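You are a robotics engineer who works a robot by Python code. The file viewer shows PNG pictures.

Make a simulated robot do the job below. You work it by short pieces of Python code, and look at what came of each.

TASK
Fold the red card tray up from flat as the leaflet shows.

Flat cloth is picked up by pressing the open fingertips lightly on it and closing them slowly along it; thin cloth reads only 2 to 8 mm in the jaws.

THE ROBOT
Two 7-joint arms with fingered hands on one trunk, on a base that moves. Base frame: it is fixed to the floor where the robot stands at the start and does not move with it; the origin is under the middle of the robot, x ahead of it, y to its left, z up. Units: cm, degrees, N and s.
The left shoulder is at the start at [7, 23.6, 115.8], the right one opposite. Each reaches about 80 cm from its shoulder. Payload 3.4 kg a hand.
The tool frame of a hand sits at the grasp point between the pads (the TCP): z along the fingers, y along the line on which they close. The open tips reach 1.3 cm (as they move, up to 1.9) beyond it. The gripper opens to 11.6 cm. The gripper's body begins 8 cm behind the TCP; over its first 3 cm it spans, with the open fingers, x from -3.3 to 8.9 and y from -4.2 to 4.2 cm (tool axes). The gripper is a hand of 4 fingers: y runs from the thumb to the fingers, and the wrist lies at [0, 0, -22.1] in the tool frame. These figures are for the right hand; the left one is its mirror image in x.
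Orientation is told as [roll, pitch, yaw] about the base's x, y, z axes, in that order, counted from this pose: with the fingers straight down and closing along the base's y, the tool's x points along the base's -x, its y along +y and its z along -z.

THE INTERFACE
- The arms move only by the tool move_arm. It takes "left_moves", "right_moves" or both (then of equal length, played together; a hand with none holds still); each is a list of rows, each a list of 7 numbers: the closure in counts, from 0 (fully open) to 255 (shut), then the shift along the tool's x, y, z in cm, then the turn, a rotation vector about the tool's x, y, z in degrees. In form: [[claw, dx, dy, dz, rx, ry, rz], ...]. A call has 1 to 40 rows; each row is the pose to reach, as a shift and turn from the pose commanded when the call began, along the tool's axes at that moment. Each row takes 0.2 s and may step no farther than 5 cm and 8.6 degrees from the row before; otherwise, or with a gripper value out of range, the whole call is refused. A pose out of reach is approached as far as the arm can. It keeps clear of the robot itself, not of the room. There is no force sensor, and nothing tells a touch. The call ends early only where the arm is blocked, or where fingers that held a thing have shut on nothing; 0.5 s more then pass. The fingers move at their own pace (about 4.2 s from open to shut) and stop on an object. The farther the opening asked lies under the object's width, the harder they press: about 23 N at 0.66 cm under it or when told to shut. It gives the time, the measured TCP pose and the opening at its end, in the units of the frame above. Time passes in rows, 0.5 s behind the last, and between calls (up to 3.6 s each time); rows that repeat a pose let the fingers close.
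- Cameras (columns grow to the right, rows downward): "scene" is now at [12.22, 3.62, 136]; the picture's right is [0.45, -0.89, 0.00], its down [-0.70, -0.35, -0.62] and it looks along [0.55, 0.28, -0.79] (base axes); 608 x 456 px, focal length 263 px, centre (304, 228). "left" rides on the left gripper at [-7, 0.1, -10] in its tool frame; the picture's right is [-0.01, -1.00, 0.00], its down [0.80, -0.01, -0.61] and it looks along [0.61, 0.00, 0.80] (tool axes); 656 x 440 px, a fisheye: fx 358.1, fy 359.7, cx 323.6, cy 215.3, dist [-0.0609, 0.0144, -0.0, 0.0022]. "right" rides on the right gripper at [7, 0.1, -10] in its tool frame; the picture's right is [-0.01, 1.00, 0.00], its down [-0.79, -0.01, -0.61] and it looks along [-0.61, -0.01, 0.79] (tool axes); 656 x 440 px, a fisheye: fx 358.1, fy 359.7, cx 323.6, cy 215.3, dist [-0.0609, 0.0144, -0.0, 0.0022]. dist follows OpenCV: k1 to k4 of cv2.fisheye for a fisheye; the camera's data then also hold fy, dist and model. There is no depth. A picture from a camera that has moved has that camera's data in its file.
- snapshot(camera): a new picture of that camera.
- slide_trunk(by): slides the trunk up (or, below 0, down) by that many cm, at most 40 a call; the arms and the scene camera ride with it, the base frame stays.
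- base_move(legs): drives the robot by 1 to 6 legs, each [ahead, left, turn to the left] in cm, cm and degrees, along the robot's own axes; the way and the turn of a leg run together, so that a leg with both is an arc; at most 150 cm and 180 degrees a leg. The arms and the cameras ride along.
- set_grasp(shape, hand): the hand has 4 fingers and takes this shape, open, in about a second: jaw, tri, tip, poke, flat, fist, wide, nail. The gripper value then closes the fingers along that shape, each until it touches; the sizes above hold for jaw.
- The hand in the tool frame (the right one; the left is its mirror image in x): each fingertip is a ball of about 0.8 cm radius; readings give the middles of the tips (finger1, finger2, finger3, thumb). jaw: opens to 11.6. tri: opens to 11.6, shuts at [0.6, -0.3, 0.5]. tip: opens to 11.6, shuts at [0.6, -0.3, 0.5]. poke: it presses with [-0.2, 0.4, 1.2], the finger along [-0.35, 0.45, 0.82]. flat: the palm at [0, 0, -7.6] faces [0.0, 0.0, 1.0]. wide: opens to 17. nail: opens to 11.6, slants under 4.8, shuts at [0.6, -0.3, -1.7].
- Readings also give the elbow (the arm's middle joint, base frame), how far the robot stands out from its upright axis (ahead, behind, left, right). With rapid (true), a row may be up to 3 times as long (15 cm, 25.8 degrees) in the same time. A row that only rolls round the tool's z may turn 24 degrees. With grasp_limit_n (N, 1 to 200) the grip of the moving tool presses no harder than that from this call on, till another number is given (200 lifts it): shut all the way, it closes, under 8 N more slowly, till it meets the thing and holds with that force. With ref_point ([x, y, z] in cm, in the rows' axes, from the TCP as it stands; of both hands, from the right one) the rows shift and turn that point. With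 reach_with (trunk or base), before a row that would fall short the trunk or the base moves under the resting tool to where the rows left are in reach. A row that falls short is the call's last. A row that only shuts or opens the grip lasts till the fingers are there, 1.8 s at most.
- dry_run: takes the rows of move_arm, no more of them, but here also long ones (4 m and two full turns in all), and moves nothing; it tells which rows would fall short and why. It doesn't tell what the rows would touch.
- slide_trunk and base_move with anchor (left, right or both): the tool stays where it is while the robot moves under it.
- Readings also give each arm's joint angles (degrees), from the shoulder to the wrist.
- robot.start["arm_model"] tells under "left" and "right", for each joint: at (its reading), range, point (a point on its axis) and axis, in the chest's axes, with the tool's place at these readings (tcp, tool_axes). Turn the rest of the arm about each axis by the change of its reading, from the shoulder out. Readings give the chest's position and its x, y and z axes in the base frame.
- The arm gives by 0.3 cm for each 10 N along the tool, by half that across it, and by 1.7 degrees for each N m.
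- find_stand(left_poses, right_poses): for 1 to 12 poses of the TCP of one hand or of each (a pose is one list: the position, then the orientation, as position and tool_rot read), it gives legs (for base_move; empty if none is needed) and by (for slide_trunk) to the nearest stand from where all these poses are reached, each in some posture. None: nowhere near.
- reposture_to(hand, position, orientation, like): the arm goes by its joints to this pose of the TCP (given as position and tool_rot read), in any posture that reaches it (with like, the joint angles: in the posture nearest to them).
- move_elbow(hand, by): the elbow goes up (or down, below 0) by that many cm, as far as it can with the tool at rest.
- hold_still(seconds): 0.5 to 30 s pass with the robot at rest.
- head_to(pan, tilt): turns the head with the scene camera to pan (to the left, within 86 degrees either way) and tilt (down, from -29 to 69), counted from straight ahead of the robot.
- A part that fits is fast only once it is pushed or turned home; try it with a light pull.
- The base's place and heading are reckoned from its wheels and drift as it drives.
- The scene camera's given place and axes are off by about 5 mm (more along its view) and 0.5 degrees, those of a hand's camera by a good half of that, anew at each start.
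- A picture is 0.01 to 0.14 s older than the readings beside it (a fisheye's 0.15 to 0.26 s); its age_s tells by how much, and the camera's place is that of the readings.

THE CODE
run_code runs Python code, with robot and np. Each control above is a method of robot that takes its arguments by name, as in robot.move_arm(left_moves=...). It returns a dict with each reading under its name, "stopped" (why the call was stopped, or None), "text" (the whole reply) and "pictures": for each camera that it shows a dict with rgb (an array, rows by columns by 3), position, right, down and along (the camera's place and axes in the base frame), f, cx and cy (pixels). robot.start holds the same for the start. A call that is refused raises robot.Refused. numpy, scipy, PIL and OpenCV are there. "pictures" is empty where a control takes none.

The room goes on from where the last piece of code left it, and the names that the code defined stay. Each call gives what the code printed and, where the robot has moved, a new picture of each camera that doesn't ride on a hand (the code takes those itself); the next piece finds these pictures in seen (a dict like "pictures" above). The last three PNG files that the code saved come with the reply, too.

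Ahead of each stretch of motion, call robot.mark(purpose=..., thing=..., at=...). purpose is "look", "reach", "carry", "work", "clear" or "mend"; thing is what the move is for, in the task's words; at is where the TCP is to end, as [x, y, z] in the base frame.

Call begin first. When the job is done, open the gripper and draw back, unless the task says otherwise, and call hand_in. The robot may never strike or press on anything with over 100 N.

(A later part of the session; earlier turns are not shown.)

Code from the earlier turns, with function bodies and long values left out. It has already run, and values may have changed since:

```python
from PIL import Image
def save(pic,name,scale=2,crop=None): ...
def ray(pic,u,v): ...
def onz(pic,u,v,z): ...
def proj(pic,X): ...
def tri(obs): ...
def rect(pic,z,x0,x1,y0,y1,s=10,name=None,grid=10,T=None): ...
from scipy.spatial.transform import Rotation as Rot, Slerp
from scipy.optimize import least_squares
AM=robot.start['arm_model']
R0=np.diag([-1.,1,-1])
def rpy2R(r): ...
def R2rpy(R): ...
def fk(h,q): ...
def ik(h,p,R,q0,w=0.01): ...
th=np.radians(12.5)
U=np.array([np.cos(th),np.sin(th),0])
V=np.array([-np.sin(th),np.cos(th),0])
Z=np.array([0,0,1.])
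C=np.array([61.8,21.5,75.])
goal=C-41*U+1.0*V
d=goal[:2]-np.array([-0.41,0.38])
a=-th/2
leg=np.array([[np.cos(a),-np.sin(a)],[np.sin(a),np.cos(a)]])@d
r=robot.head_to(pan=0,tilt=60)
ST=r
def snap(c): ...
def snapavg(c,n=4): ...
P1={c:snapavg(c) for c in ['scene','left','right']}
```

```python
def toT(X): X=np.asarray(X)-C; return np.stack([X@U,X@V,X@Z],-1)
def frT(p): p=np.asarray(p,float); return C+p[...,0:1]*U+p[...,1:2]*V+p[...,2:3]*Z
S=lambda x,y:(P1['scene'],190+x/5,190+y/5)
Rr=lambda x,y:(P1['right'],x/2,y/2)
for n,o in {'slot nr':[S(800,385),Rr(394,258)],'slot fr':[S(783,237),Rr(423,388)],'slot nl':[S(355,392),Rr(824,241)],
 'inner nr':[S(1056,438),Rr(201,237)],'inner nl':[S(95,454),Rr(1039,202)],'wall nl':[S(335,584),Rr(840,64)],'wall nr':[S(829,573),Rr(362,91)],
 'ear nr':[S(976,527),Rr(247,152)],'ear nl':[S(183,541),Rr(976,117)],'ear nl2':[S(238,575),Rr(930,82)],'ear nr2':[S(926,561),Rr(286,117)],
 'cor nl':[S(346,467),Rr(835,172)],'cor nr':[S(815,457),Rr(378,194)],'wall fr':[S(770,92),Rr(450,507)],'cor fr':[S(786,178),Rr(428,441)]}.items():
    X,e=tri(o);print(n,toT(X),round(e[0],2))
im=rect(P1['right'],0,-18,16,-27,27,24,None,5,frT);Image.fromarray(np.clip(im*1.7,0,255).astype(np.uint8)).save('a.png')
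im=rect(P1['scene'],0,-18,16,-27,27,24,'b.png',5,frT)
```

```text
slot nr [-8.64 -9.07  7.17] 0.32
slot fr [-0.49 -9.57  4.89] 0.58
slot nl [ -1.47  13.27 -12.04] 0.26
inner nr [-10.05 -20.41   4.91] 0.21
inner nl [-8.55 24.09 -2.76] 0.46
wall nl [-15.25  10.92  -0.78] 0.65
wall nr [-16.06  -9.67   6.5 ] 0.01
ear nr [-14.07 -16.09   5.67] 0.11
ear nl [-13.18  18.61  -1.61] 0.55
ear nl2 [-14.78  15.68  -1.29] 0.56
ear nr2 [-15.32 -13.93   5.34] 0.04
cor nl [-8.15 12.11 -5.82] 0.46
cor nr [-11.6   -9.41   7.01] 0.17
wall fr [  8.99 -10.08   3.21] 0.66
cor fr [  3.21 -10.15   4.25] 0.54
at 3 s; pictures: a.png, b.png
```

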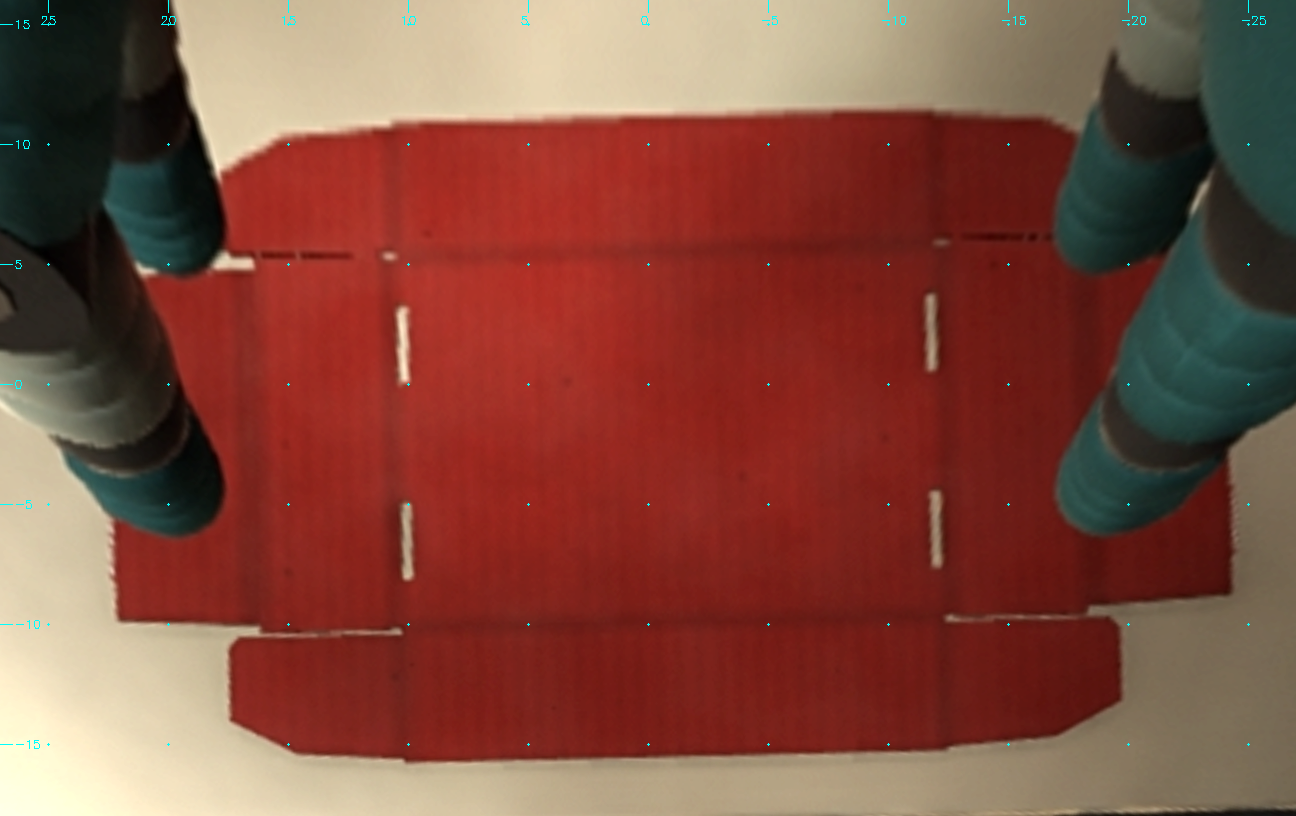

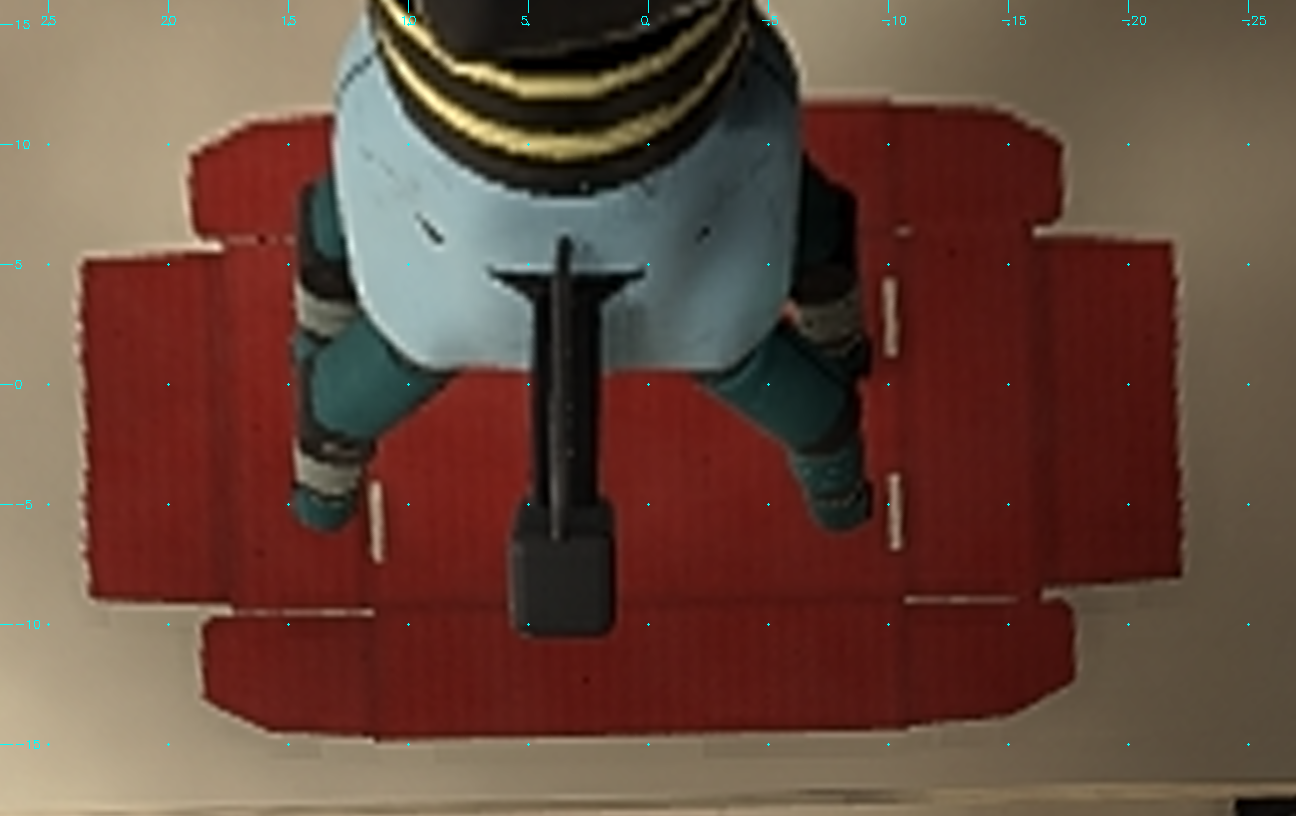

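```python
def setframe(c,yaw):
    global C,U,V,RT,YAW
    C=np.array(c,float);YAW=yaw;t=np.radians(yaw);U=np.array([np.cos(t),np.sin(t),0]);V=np.array([-np.sin(t),np.cos(t),0]);RT=np.stack([U,V,Z],1)
setframe(frT([-2.1,-0.4,0]),13.8)
def Rh(yaw=90,tu=0,tv=0):
    # in tray frame: yaw, then tilt about v (wrist to +u for tv>0), then about u (wrist to -v for tu>0)
    return Rot.from_euler('zyx',[yaw,tv,tu],degrees=True).as_matrix()@R0
def meas(h,r=None):
    r=r or ST;return np.array(r[h+'_position'],float),rpy2R(r[h+'_tool_rot'])
CMD={h:list(meas(h))+[0] for h in ['left','right']}
def pose(p,R,g): return [frT(p),RT@R,g]
def seg(a,b,n):
    sl=Slerp([0,1],Rot.from_matrix([a[1],b[1]]))
    return [[a[0]+(b[0]-a[0])*t,sl(t).as_matrix(),a[2]+(b[2]-a[2])*t] for t in np.arange(1,n+1)/n]
def nrows(a,b,ds,da=7.5):
    return max(1,int(np.ceil(max(np.linalg.norm(b[0]-a[0])/ds,np.degrees(Rot.from_matrix(a[1].T@b[1]).magnitude())/da))))
def path(h,keys,ds=3,start=None):
    a=start or CMD[h];out=[]
    for k in keys:
        n=k[3] if len(k)>3 else nrows(a,k,ds)
        out+=seg(a,k,n);a=k
    return out
def torows(h,ps):
    p0,Rc,_=CMD[h]
    return [[int(round(g))]+[float(x) for x in Rc.T@(p-p0)]+[float(x) for x in np.degrees(Rot.from_matrix(Rc.T@R).as_rotvec())] for p,R,g in ps]
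def tips(h,r=None):
    r=r or ST;p,R=meas(h,r);return toT(p+np.array(r[h+'_fingertips'])@R.T)
def status(hs=('left','right')):
    print('t',ST['clock'],'stopped',ST['stopped'])
    for h in hs:
        p,R=meas(h)
        print(h,'T',toT(p),'err',RT.T@(p-CMD[h][0]),'rot err',RT.T@np.degrees(Rot.from_matrix(R@CMD[h][1].T).as_rotvec()),'gap',ST[h+'_finger_gap'],'g',CMD[h][2],'q',np.round(ST[h+'_joint angles']),'elbow',toT(ST[h+'_elbow']))
        print('   tips tool',np.array(ST[h+'_fingertips']).tolist(),' tray',tips(h).round(2).tolist())
def go(left=None,right=None,show=True,**kw):
    global ST
    P_={h:list(p) for h,p in (('left',left),('right',right)) if p}
    n=max(len(p) for p in P_.values())
    for h in P_: P_[h]+= [P_[h][-1]]*(n-len(P_[h]))
    for i in range(0,n,40):
        ST=robot.move_arm(**{h+'_moves':torows(h,P_[h][i:i+40]) for h in P_},**kw)
        for h in P_: CMD[h]=list(P_[h][i:i+40][-1][:3])
        if ST['stopped']: print(ST['text']);break
    if show: status(list(P_))
    return ST
def dry(left=None,right=None):
    P_={h:list(p) for h,p in (('left',left),('right',right)) if p}
    n=max(len(p) for p in P_.values())
    for h in P_: P_[h]+= [P_[h][-1]]*(n-len(P_[h]))
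    print(robot.dry_run(**{h+'_moves':torows(h,P_[h]) for h in P_})['text'])
def mark(purpose,thing,p): robot.mark(purpose=purpose,thing=thing,at=[float(x) for x in p])
def ikT(h,p,R,q0=None):
    cp=np.array(ST['chest position']);CA=np.array(ST['chest axes']).T
    q,e=ik(h,CA.T@(frT(p)-cp),CA.T@RT@R,np.array(q0 if q0 is not None else ST[h+'_joint angles'],float))
    return q,e,toT(cp+fk(h,q)[2]@CA.T)
pr=path('right',[pose([11.5,-4,10],Rh(90),0)])
dry(right=pr)
print(ikT('left',[0,9,13],Rh(90,-18),[75,40,100,100,-75,65,110]))
```

```text
every row is in reach
right fingertips at the last pose, as now bent (base frame): [[65.9, 15.9, 84.5], [65.0, 19.6, 84.5], [77.8, 22.7, 84.5], [78.7, 19.1, 84.5]]
(array([  31.93,   32.3 ,  -39.71,  120.52, -119.35,  102.19,   61.04]), np.float64(0.031041082505853), array([[-31.75,  18.68,  40.83],
       [-31.6 ,  25.37,  40.83],
       [-27.83,  29.67,  34.94],
       [-16.68,  38.09,  21.55],
       [ -9.75,  31.31,  24.46],
       [  0.02,  15.88,  34.07],
       [  0.02,  14.17,  28.84]]))
at 3 s; pictures: scene
```

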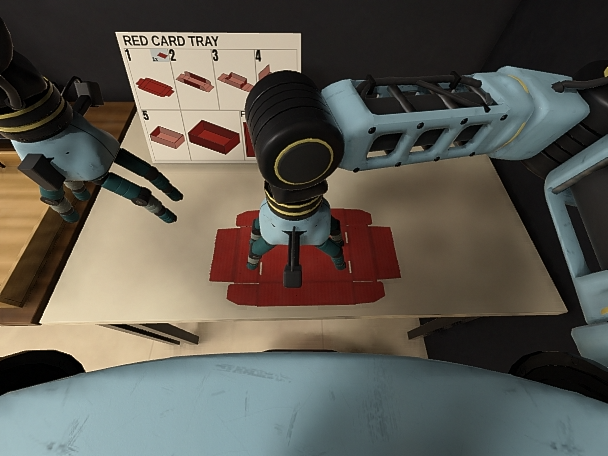

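```python
print(ikT('left',[0,9,13],Rh(90,-18),[80,30,-100,105,-75,72,110]))
k=pose([11.5,-4,10],Rh(90),160)
mark('reach','far long wall of the red card tray',k[0])
ST=robot.set_grasp(shape='nail',hand='right');status(['right'])
go(right=path('right',[k],2.5))
P2={c:snapavg(c) for c in ['scene','right']}
def saveb(pic,name,scale=2,crop=None,gain=1.5):
    p=dict(pic);p['rgb']=(255*np.clip(pic['rgb']/255*gain,0,1)**0.85).astype(np.uint8);save(p,name,scale,crop)
saveb(P2['right'],'a.png',2)
saveb(P2['scene'],'b.png',5,(190,130,420,330),1.2)
```

```text
(array([ 86.36,  49.12, -98.93, 120.51, -92.48,  64.01,  71.86]), np.float64(0.015624171280467579), array([[-31.75,  18.68,  40.83],
       [-31.6 ,  25.37,  40.83],
       [-26.09,  31.45,  40.49],
       [-11.2 ,  43.72,  39.11],
       [ -5.77,  35.39,  37.22],
       [  0.01,  15.83,  34.06],
       [  0.01,  14.13,  28.83]]))
t 4.2 stopped None
right T [-10.63   2.02  23.08] err [0. 0. 0.] rot err [0. 0. 0.] gap 11.57 g 0 q [ 91.  18. -82. 123.  95. -96.  16.] elbow [ -5.83 -28.04  41.67]
   tips tool [[1.89, 6.59, 0.48], [-1.98, 6.61, 0.51], [-1.92, -6.66, 0.41], [1.89, -6.57, 0.58]]  tray [[-12.37, 8.65, 22.6], [-8.5, 8.58, 22.57], [-8.86, -4.68, 22.67], [-12.67, -4.51, 22.5]]
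t 8.0 stopped None
right T [11.43 -4.13 10.07] err [-0.07 -0.13  0.07] rot err [-0.2  0.   0. ] gap 4.26 g 160.0 q [  81.   19.  -93.   80.   83.  -82. -120.] elbow [ -6.48 -28.71  36.61]
   tips tool [[1.91, 2.62, -1.47], [-1.93, 2.7, -1.48], [-1.86, -2.73, -1.47], [1.87, -2.7, -1.53]]  tray [[8.81, -6.04, 11.55], [8.73, -2.2, 11.54], [14.16, -2.27, 11.53], [14.13, -5.99, 11.61]]
at 8 s; pictures: scene, a.png, b.png
```

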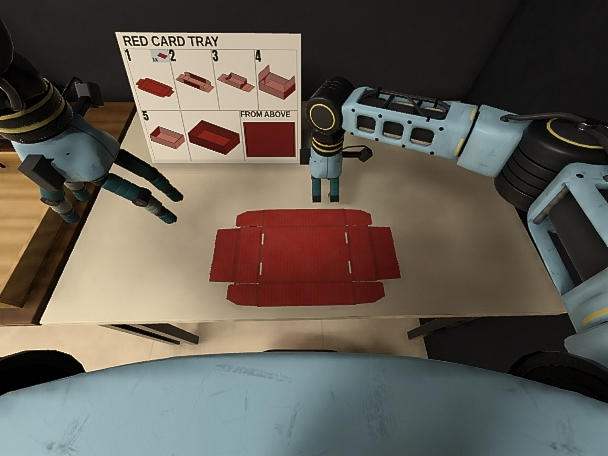

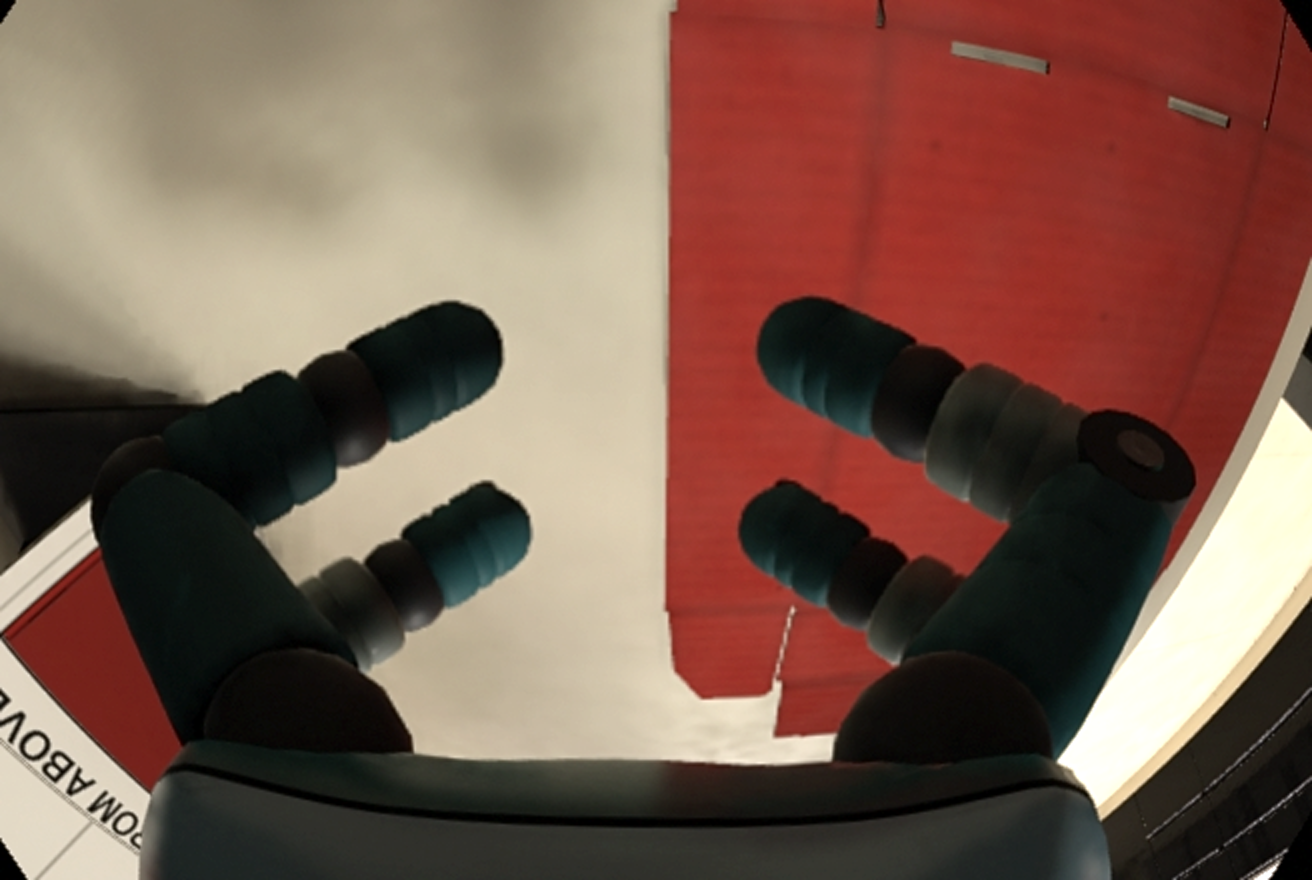

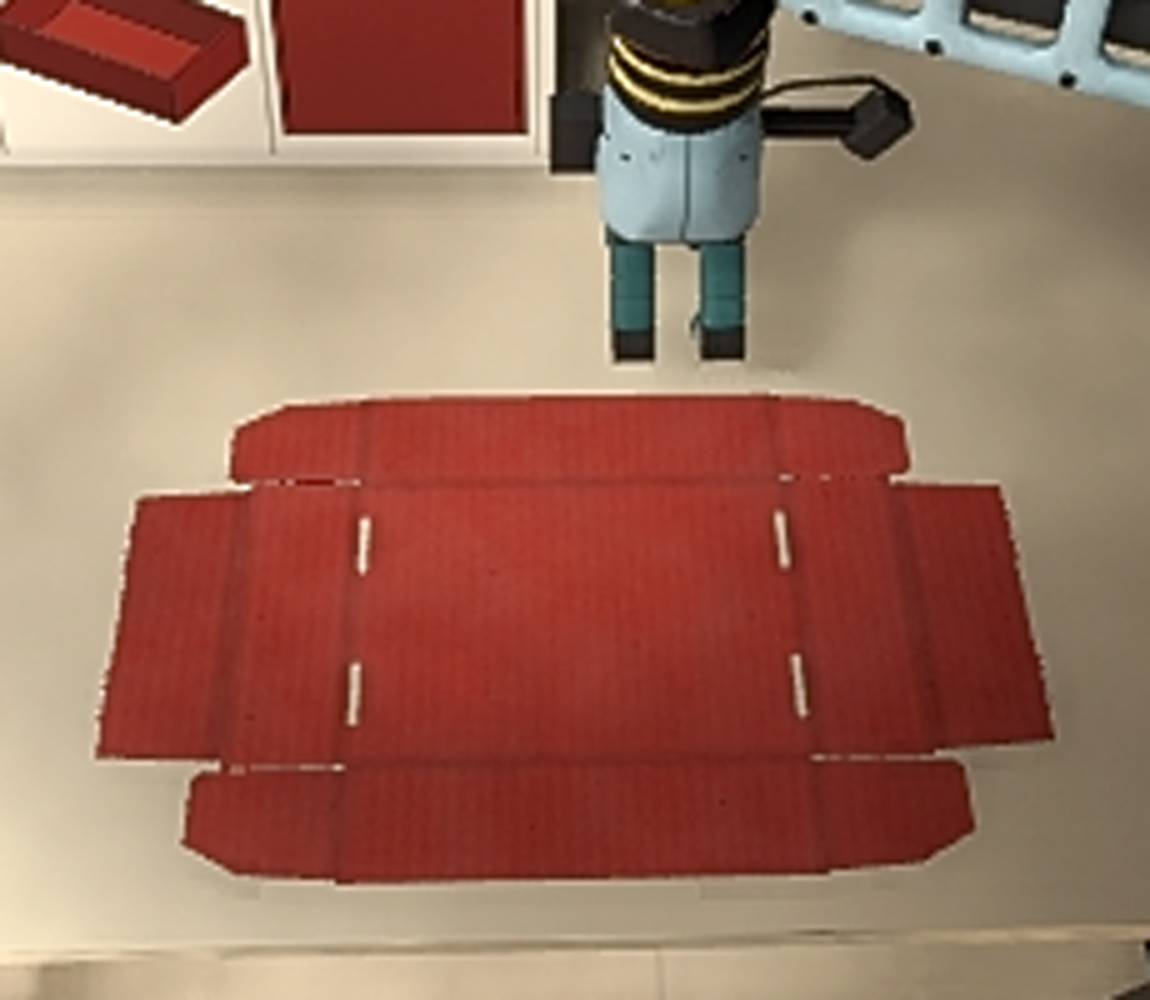

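```python
def blob(pic,u,v,w=(12,12)):
    im=pic['rgb'].astype(float);x0,y0=int(u-w[0]),int(v-w[1]);x0=max(x0,0);y0=max(y0,0)
    g=im[y0:int(v+w[1])+1,x0:int(u+w[0])+1,1];g=g-np.median(g);g[g<0.25*g.max()]=0
    yy,xx=np.mgrid[:g.shape[0],:g.shape[1]];return x0+(g*xx).sum()/g.sum(),y0+(g*yy).sum()/g.sum()
A=P1['right'];B=P2['right'];Sc=P2['scene']
obs={'fr':[(A,)+blob(A,211.5,194,(8,18)),(B,)+blob(B,500,29,(32,14)),(Sc,)+blob(Sc,190+782/5,130+540/5,(4,8))],
     'nr':[(A,)+blob(A,197,129,(8,20)),(B,)+blob(B,599,56,(22,14)),(Sc,)+blob(Sc,190+799/5,130+686/5,(4,8))],
     'fl':[(A,)+blob(A,405.5,189,(8,18)),(Sc,)+blob(Sc,190+364/5,130+546/5,(4,8))],
     'nl':[(A,)+blob(A,412,120,(8,20)),(Sc,)+blob(Sc,190+354/5,130+693/5,(4,8))]}
for n in ['fr','nr']:
    o=obs[n];print(n,[x[1:] for x in o])
    for ij in [(0,1),(1,2)]:
        X,e=tri([o[i] for i in ij]);print(ij,toT(X),e[0])
h=lambda x:(x-0.5)/2
for n,o in {'wall fr':[(A,h(450),h(507)),(B,h(671),h(12))],'wall fl':[(A,h(800),h(499)),(B,h(666),h(610))],'cor fr':[(A,h(428),h(441)),(B,h(881),h(20))],'cor fl':[(A,h(812),h(432)),(B,h(792),h(610))],'cor nr':[(A,h(378),h(194)),(B,h(1266),h(130))]}.items():
    X,e=tri(o);print(n,toT(X),round(e[0],2))
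saveb(B,'a.png',6,(140,135,290,345),3.5)
saveb(B,'b.png',6,(360,135,510,345),3.0)
saveb(B,'c.png',4,(320,0,656,120),1.5)
```

```text
fr [(np.float64(210.9365189289012), np.float64(193.4667590027701)), (np.float64(497.25361819434875), np.float64(27.650155065472088)), (np.float64(345.9091821374812), np.float64(237.24184646261918))]
(0, 1) [  2.29 -10.2    2.61] 0.1963231852233285
(1, 2) [ 2.84 -9.61  3.26] 0.47201705319606774
nr [(np.float64(196.8146959158195), np.float64(128.92134831460675)), (np.float64(597.5325433321542), np.float64(54.68447117085249)), (np.float64(349.3017928286853), np.float64(266.675796812749))]
(0, 1) [ -5.26 -10.19   2.74] 0.15740752571555394
(1, 2) [-4.72 -9.64  3.08] 0.446852911622861
wall fr [ 10.74 -10.43   2.75] 0.14
wall fl [10.72 10.27  2.76] 0.17
cor fr [  5.66 -10.61   2.84] 0.15
cor fl [ 5.79 10.42  2.8 ] 0.18
cor nr [ -8.7  -10.36   2.99] 0.1
at 8 s; pictures: a.png, b.png, c.png
```

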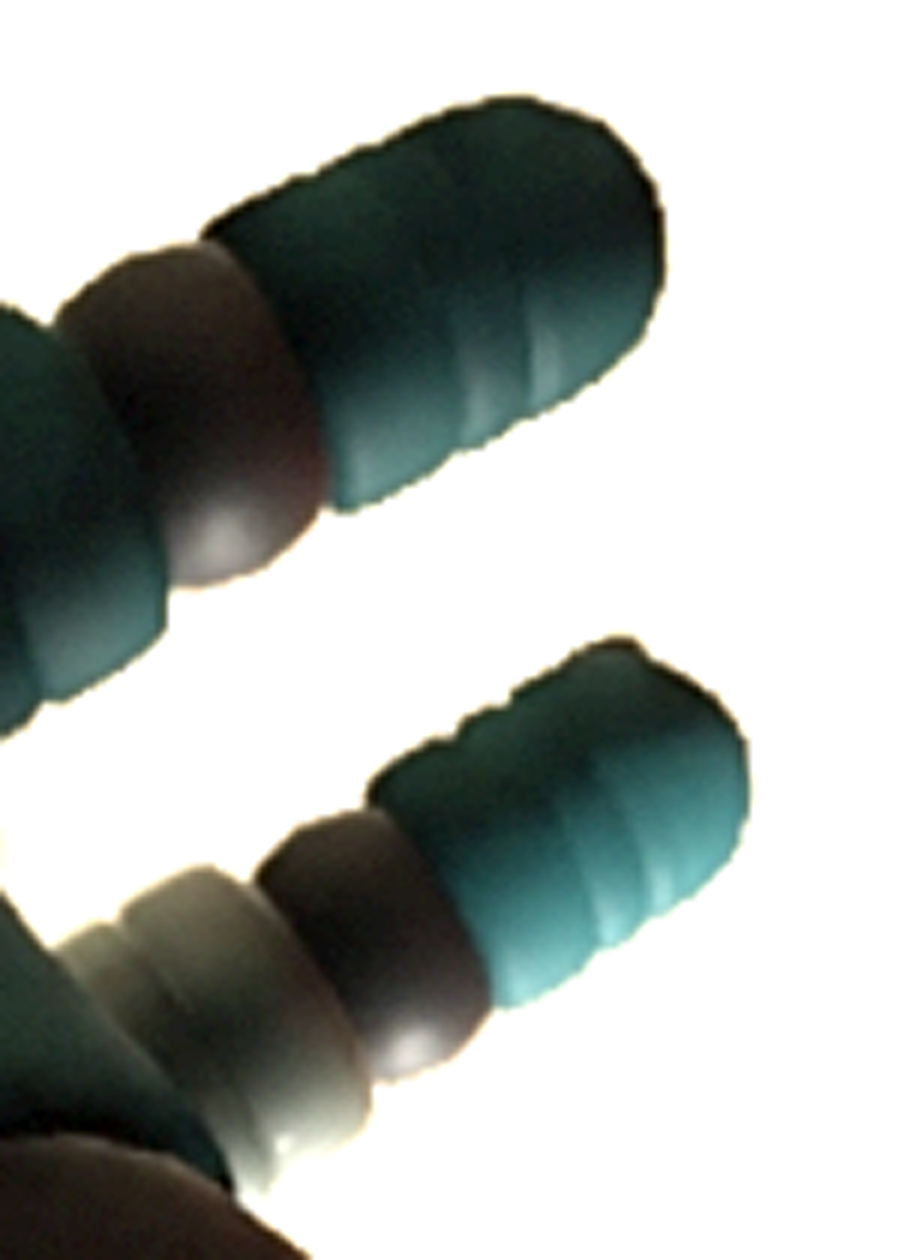

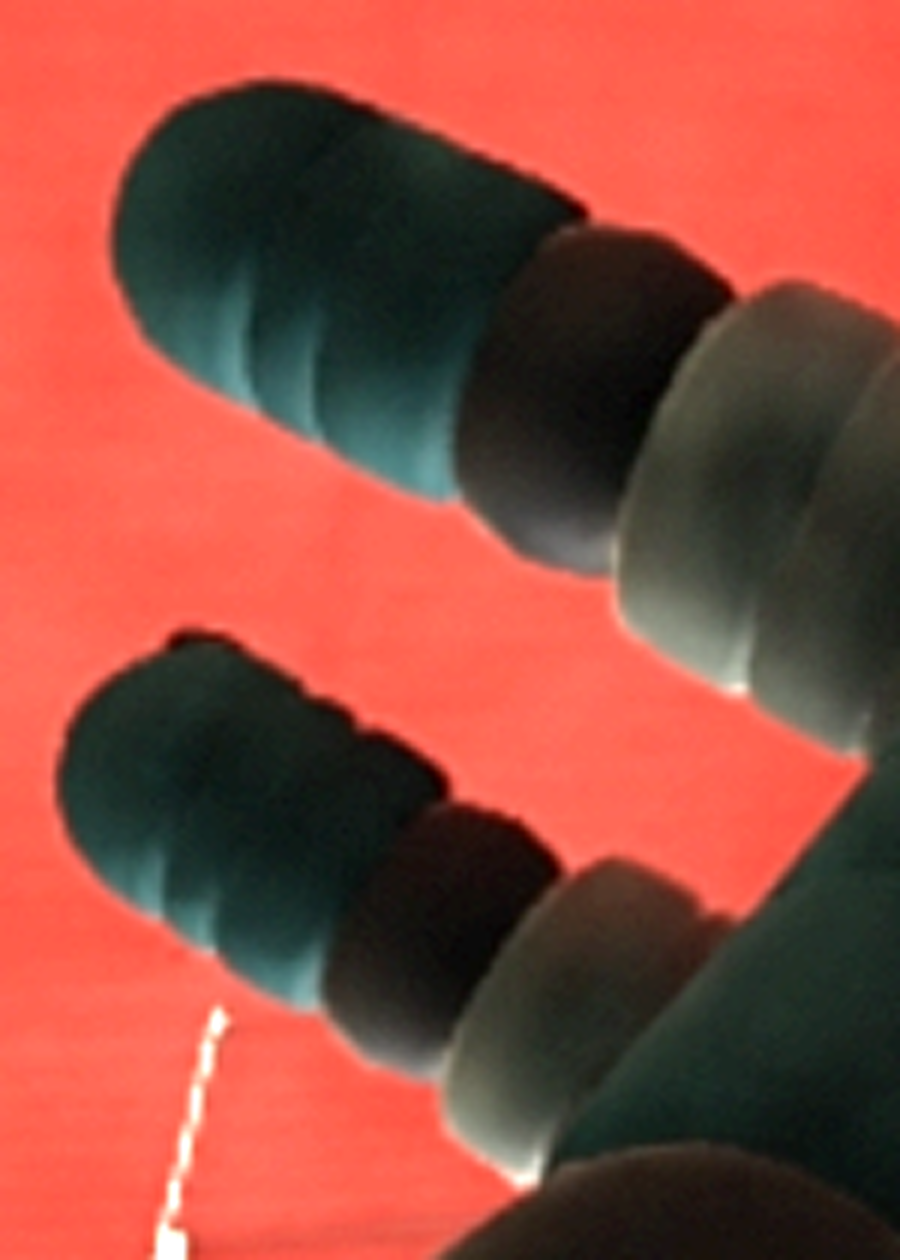

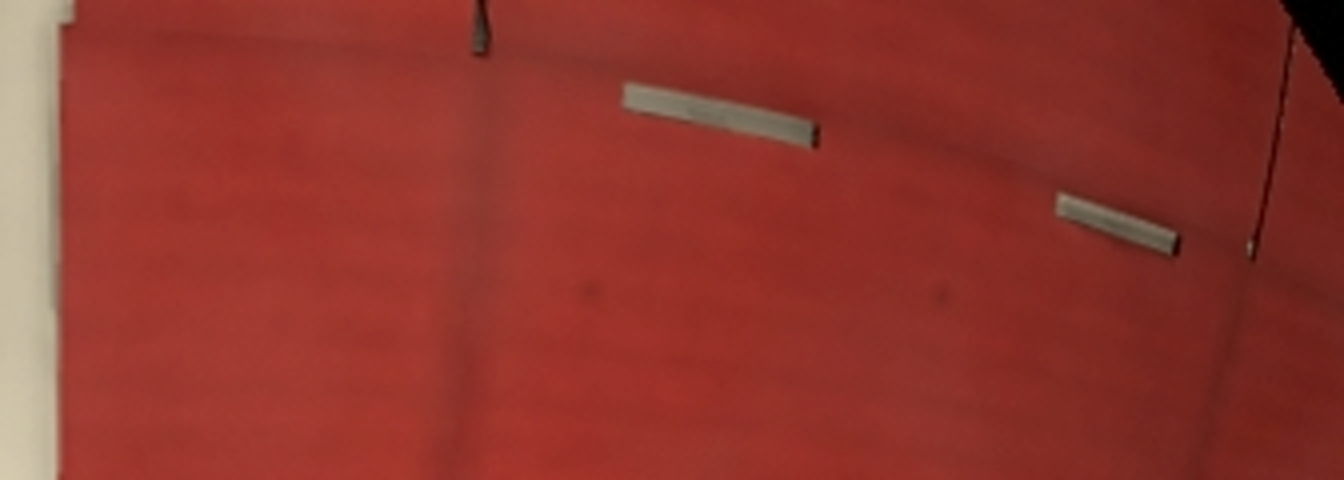

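```python
def corr(pic,x):
    p=dict(pic);M=np.stack([pic['right'],pic['down'],pic['along']],1)
    p['position']=pic['position']+M@x[:3];M=M@Rot.from_rotvec(np.radians(x[3:6])).as_matrix()
    p['right'],p['down'],p['along']=M.T;return p
# fingertip ball centres in B
tipobs=[((1.9,2.69,-1.49),(360+(272-2.5)/6,135+(240-2.5)/6)),((-1.9,2.69,-1.49),(360+(192-2.5)/6,135+(778-2.5)/6)),((1.9,-2.69,-1.49),(140+(505-2.5)/6,135+(255-2.5)/6)),((-1.9,-2.69,-1.49),(140+(617-2.5)/6,135+(785-2.5)/6))]
pB,RB=meas('right')
for t,uv in tipobs: print(proj(B,pB+RB@np.array(t)),np.array(uv))
s5=lambda x,y:(190+(x-2)/5,130+(y-2)/5)
def model(x):
    cu,cv,cz,yaw,a,b,hw,su,sv,L,bi=x
    Rz=Rot.from_euler('z',yaw,degrees=True).as_matrix()
    d={}
    for n,(i,j) in {'fr':(1,-1),'nr':(-1,-1),'fl':(1,1),'nl':(-1,1)}.items():
        d['s'+n]=(i*su,j*sv,-0.07);d['w'+n]=(i*(b+hw),j*a,0);d['c'+n]=(i*b,j*(a+0.1),-0.07);d['e'+n]=(i*bi,j*L,0)
    return {k:frT(np.array([cu,cv,cz])+Rz@np.array(v)) for k,v in d.items()}
OB=[]
for n in obs:
    for o in obs[n]: OB.append(('s'+n,o[0],'S' if o[0] is Sc else 'R',o[1:]))
for n,o in {'wfr':[(A,450,507),(B,671,12)],'wfl':[(A,800,499),(B,666,610)],'cfr':[(A,428,441),(B,881,24)],'cfl':[(A,812,432),(B,792,610)],'cnr':[(A,376,194),(B,1266,127)],'cnl':[(A,837,172)],'wnl':[(A,840,64)],'wnr':[(A,362,91)],'enr':[(A,201,237)],'enl':[(A,1039,202)],'efl':[(B,774,737)]}.items():
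    for p,x,y in o: OB.append((n,p,'R',(h(x),h(y))))
for n,xy in {'wfr':(772,393),'wfl':(368,400),'wnl':(336,884),'wnr':(830,874),'enr':(1055,739),'enl':(96,757),'efr':(1001,486),'efl':(139,497)}.items(): OB.append((n,Sc,'S',s5(*xy)))
def res(x):
    m=model(x[:11]);cr={'R':x[11:17],'S':x[17:23]};out=[]
    for n,p,c,uv in OB: out+=list((proj(corr(p,cr[c]),m[n])[0]-uv)/(1.2 if c=='R' else 0.5))
    for t,uv in tipobs: out+=list((proj(corr(B,cr['R']),pB+RB@np.array(t))[0]-uv)/2)
    return np.r_[out,x[11:14]/0.25,x[14:17]/0.3,x[17:20]/[.5,.5,.8],x[20:23]/0.5]
s=least_squares(res,np.r_[[-1.5,0,2.8,0,10.4,7.2,5.1,3.8,10.1,22,6.8],np.zeros(12)])
print(s.x[:11],s.x[11:17],s.x[17:],np.sqrt(np.mean(s.fun**2)));print(np.sqrt(np.diag(np.linalg.inv(s.jac.T@s.jac))))
print(s.fun.round(1))
FIT=s.x
Bc=corr(B,s.x[11:17])
def ontool(pic,u,v,x):
    o=RB.T@(pic['position']-pB);r=RB.T@ray(pic,u,v);return o+r*(x-o[0])/r[0]
for n,uv,x in [('thumb dip',(170,204),1.9),('f1 dip',(459,202),1.9),('f2 dip',(433,292),-1.9),('f3 dip',(202,293),-1.9),('pip face',(569,224),3.1),('nail',(388.5,241),-1.7),('nail',(245,242),-1.7)]: print(n,ontool(Bc,*uv,x))
```

```text
[[415.79 179.12]] [404.92 174.58]
[[399.55 272.29]] [391.58 264.25]
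[[228.22 180.42]] [223.75 177.08]
[[246.72 273.04]] [242.42 265.42]
[-1.58  0.03  3.33 -0.01 10.33  7.16  5.    3.77 10.07 21.13  6.51] [ 0.23  0.15 -0.32 -0.2   0.02  0.04] [ 0.4   0.41  0.7  -0.25  0.53 -0.19] 0.5390646376334914
[0.06 0.05 0.1  0.21 0.05 0.05 0.06 0.04 0.05 0.1  0.05 0.05 0.05 0.1
 0.17 0.11 0.22 0.31 0.33 0.26 0.3  0.27 0.22]
[ 0.2  0.6  1.3  0.5  0.6  0.2  0.  -0.2  0.7  0.6  0.6  0.3  0.3  0.4
  0.1  0.4  0.3  0.3  0.1  0.9 -0.4  0.  -0.1  0.4 -0.1  0.7  0.   0.4
  0.6 -0.4 -1.2 -0.3 -0.4 -0.3  0.8 -1.  -0.4 -0.5 -1.4 -0.9  0.   0.1
  0.4  0.3 -0.7 -0.1 -0.4 -0.6  0.2  0.4  0.2 -0.3 -0.2  0.  -0.2 -0.7
 -0.1 -0.5 -0.8 -0.5 -0.   0.1  0.3 -0.  -0.  -0.3 -0.1  0.3  0.2 -0.4
 -0.   0.8 -0.1 -0.8 -0.1  0.5  0.9  0.6 -1.3 -0.7  0.1  0.1  0.8  0.8
  0.9 -0.5  1.1 -0.4]
thumb dip [ 1.9  -3.96 -2.9 ]
f1 dip [ 1.9   3.95 -2.91]
f2 dip [-1.9   3.98 -2.81]
f3 dip [-1.9  -3.93 -2.83]
pip face [ 3.1   5.73 -5.4 ]
nail [-1.7   2.71 -0.37]
nail [-1.7  -2.74 -0.39]
at 8 s; pictures: none, as the robot has not moved
```

```python
CAL={'right':FIT[11:17].copy(),'scene':FIT[17:23].copy(),'left':np.zeros(6)}
setframe(frT(FIT[:3]),YAW+FIT[3]);print(C,YAW)
def cam(c,n=3): return corr(snapavg(c,n),CAL[c])
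q1,e,pts=ikT('left',[0,9,10],Rh(90,-18),[80,35,-100,110,-80,70,90]);print(q1,e)
q0=np.array(ST['left_joint angles']);cp=np.array(ST['chest position']);CA=np.array(ST['chest axes']).T
for t in np.linspace(0,1,11):
    p,R,pts=fk('left',q0+(q1-q0)*t);print(toT(cp+CA@p),RT.T@CA@R[:,2],'elbow',toT(cp+CA@pts[3]))
print(ikT('right',[9.7,-4,1.5],Rh(90,0,22))[:2]);print(ikT('right',[-9.7,-4,1.5],Rh(90,0,-22)))
```

```text
[58.3  20.31 78.33] 13.788028421091006
[ 85.8   50.67 -98.27 124.49 -94.04  64.64  74.57] 0.010326187181666759
[-4.26 25.85 25.81] [ 0. -0. -1.] elbow [-25.67  46.6   54.47]
[-2.8  28.14 25.35] [ 0.06 -0.1  -0.99] elbow [-27.82  49.    51.4 ]
[-1.67 29.29 24.15] [ 0.1  -0.2  -0.98] elbow [-28.98  50.84  47.79]
[-0.66 29.07 22.44] [ 0.12 -0.29 -0.95] elbow [-29.05  52.06  43.98]
[ 0.29 27.45 20.5 ] [ 0.13 -0.38 -0.92] elbow [-28.02  52.63  40.32]
[ 1.09 24.63 18.61] [ 0.12 -0.45 -0.89] elbow [-26.    52.55  37.17]
[ 1.57 20.98 16.91] [ 0.08 -0.49 -0.87] elbow [-23.19  51.86  34.79]
[ 1.59 17.   15.34] [ 0.05 -0.5  -0.87] elbow [-19.88  50.61  33.4 ]
[ 1.16 13.3  13.77] [ 0.01 -0.47 -0.88] elbow [-16.38  48.86  33.1 ]
[ 0.49 10.47 12.01] [-0.01 -0.41 -0.91] elbow [-12.99  46.71  33.89]
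[ 0.01  8.99 10.  ] [-0.   -0.31 -0.95] elbow [-10.02  44.24  35.69]
(array([  72.86,    7.11,  -91.11,   52.27,   93.74,  -92.83, -136.02]), np.float64(0.03147940860343625))
(array([  65.09,   27.75, -109.68,  136.15,   31.9 ,  -94.43,  -67.65]), np.float64(0.03857677773489707), array([[-30.82, -15.18,  37.54],
       [-30.98, -21.87,  37.54],
       [-24.48, -25.83,  34.47],
       [ -8.54, -32.72,  25.92],
       [-10.1 , -23.02,  23.49],
       [-17.95,  -3.99,  22.04],
       [-15.9 ,  -3.99,  16.93]]))
at 8 s; pictures: none, as the robot has not moved
```

```python
k=pose([0,8,8],Rh(90,-18),0)
mark('reach','floor of the red card tray',k[0])
ST=robot.reposture_to(hand='left',position=[float(x) for x in k[0]],orientation=[float(x) for x in R2rpy(k[1])],like=[float(x) for x in q1])
CMD['left']=k;print(ST['text']);status()
P3={c:cam(c) for c in ['left','right']}
saveb(P3['left'],'a.png',2,gain=1.2);saveb(P3['right'],'b.png',2)
```

```text
clock: 11.7
left_position: [56.42, 28.13, 86.33]
left_tool_rot: [0.3, 18.0, 103.7]
left_finger_gap: 11.6
left_shape: jaw
left_fingertips: [[-1.85, 6.55, 0.51], [1.94, 6.6, 0.49], [1.92, -6.59, 0.51], [-1.89, -6.63, 0.47]]
left_joint angles: [81.6, 48.4, -97.3, 123.1, -97.6, 64.2, 75.9]
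left_elbow: [38.92, 60.12, 112.17]
right_position: [71.91, 19.36, 85.11]
right_tool_rot: [0.0, 0.2, 103.8]
right_finger_gap: 4.26
right_shape: nail
right_fingertips: [[1.91, 2.62, -1.47], [-1.93, 2.7, -1.48], [-1.86, -2.73, -1.47], [1.87, -2.7, -1.53]]
right_joint angles: [81.2, 19.2, -92.8, 79.8, 82.5, -83.0, -120.1]
right_elbow: [60.32, -8.98, 111.45]
trunk travel left (down, up): [-66.4, 27.6]
robot x, y, heading: [21.41, 13.46, 12.5]
stands out: [58.3, 26.3, 48.6, 36.3]
chest position: [21.69, 13.35, 115.77]
chest axes: [[0.9764, 0.2161, -0.003], [-0.2161, 0.9764, -0.0004], [0.0028, 0.0011, 1.0]]
head pan, tilt: [0.1, 59.9]
t 11.7 stopped None
left T [0.04 8.04 8.  ] err [0.04 0.04 0.  ] rot err [ 0.    0.29 -0.18] gap 11.6 g 0 q [ 82.  48. -97. 123. -98.  64.  76.] elbow [-9.33 43.28 33.84]
   tips tool [[-1.85, 6.55, 0.51], [1.94, 6.6, 0.49], [1.92, -6.59, 0.51], [-1.89, -6.63, 0.47]]  tray [[-6.51, 9.66, 6.98], [-6.56, 6.06, 8.17], [6.63, 6.04, 8.08], [6.67, 9.67, 6.94]]
right T [12.99 -4.17  6.78] err [-0.08 -0.14  0.11] rot err [-0.2 -0.   0. ] gap 4.26 g 160.0 q [  81.   19.  -93.   80.   82.  -83. -120.] elbow [ -5.02 -28.93  33.12]
   tips tool [[1.91, 2.62, -1.47], [-1.93, 2.7, -1.48], [-1.86, -2.73, -1.47], [1.87, -2.7, -1.53]]  tray [[10.37, -6.07, 8.26], [10.29, -2.23, 8.26], [15.72, -2.3, 8.25], [15.69, -6.03, 8.32]]
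at 12 s; pictures: scene, a.png, b.png
```

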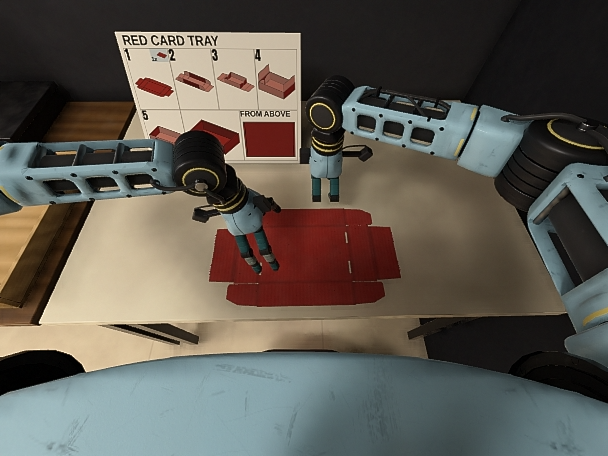

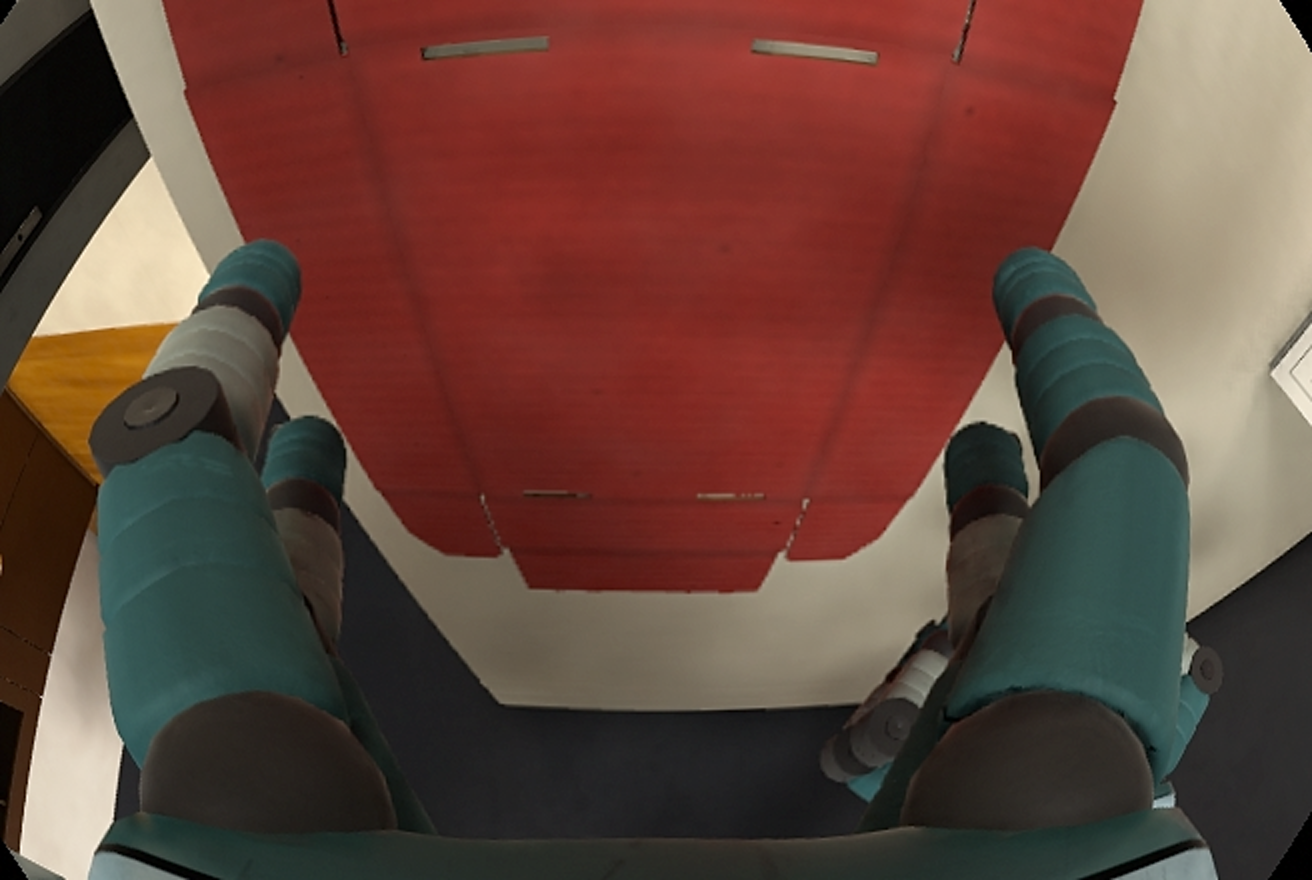

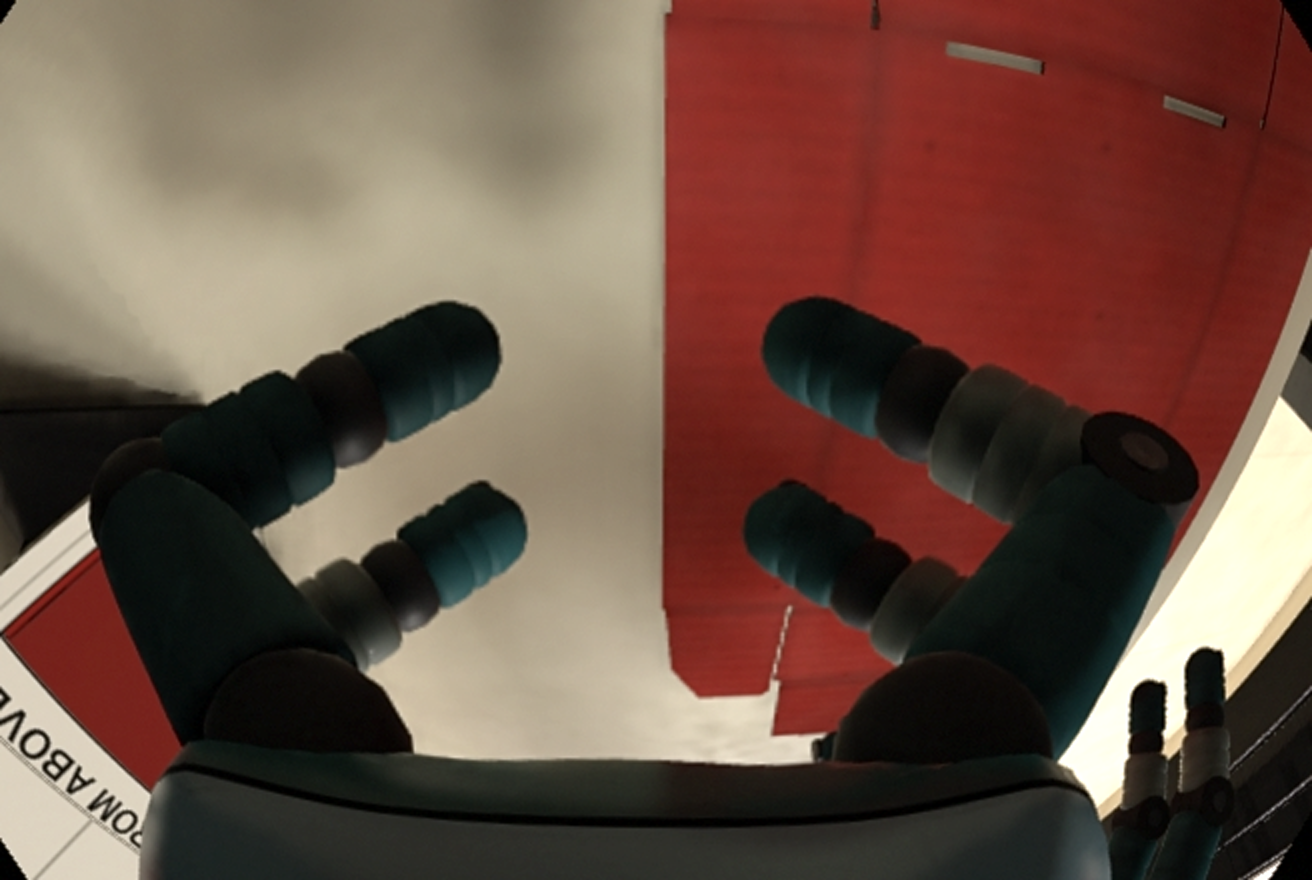

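```python
Lp=P3['left'];pL,RL=meas('left')
DIM=FIT[4:11].copy()
oL={'snl':blob(Lp,243,24,(38,12)),'sfl':blob(Lp,407,26,(38,12)),'wnl':(h(183),h(92)),'wfl':(h(1117),h(101)),'cnl':(h(344),h(50)),'cfl':(h(958),h(58)),'snr':(h(557),h(494)),'sfr':(h(730),h(496)),'enr':(h(527),h(589)),'efr':(h(757),h(592))}
tl=[((-1.9,6.6,0.5),(h(256),h(284))),((1.9,6.6,0.5),(h(309),h(454))),((-1.9,-6.6,0.5),(h(1037),h(292))),((1.9,-6.6,0.5),(h(982),h(460)))]
def resL(x):
    m=model(np.r_[x[6:10],DIM]);p=corr(Lp,x[:6]);out=[]
    for n,uv in oL.items(): out+=list((proj(p,m[n])[0]-uv)/1.2)
    for t,uv in tl: out+=list((proj(p,pL+RL@np.array(t))[0]-uv)/2)
    return np.r_[out,x[:3]/0.25,x[3:6]/0.3,x[6:10]/0.5]
s=least_squares(resL,np.zeros(10));print(s.x,s.fun.round(1))
CAL['left']=s.x[:6].copy()
rect(corr(Lp,CAL['left']),0,-15,15,-24,24,26,'a.png',5,frT);
im=rect(corr(A,CAL['right']),0,-15,15,-24,24,26,None,5,frT);Image.fromarray(np.clip(im*1.7,0,255).astype(np.uint8)).save('b.png')
```

```text
[-0.03  0.02  0.83 -0.25  0.21  0.12  0.07  0.28  0.02 -0.18] [-2.6 -0.1  0.8  0.1  0.4 -1.  -0.3  0.7  1.1 -0.2 -0.5  0.2  0.   0.3
  0.8  0.2  0.7  0.2 -0.  -0.1  0.8 -0.3  0.3  0.8 -0.7 -0.6 -0.5  0.3
 -0.1  0.1  3.3 -0.8  0.7  0.4  0.1  0.6  0.  -0.4]
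at 12 s; pictures: a.png, b.png
```

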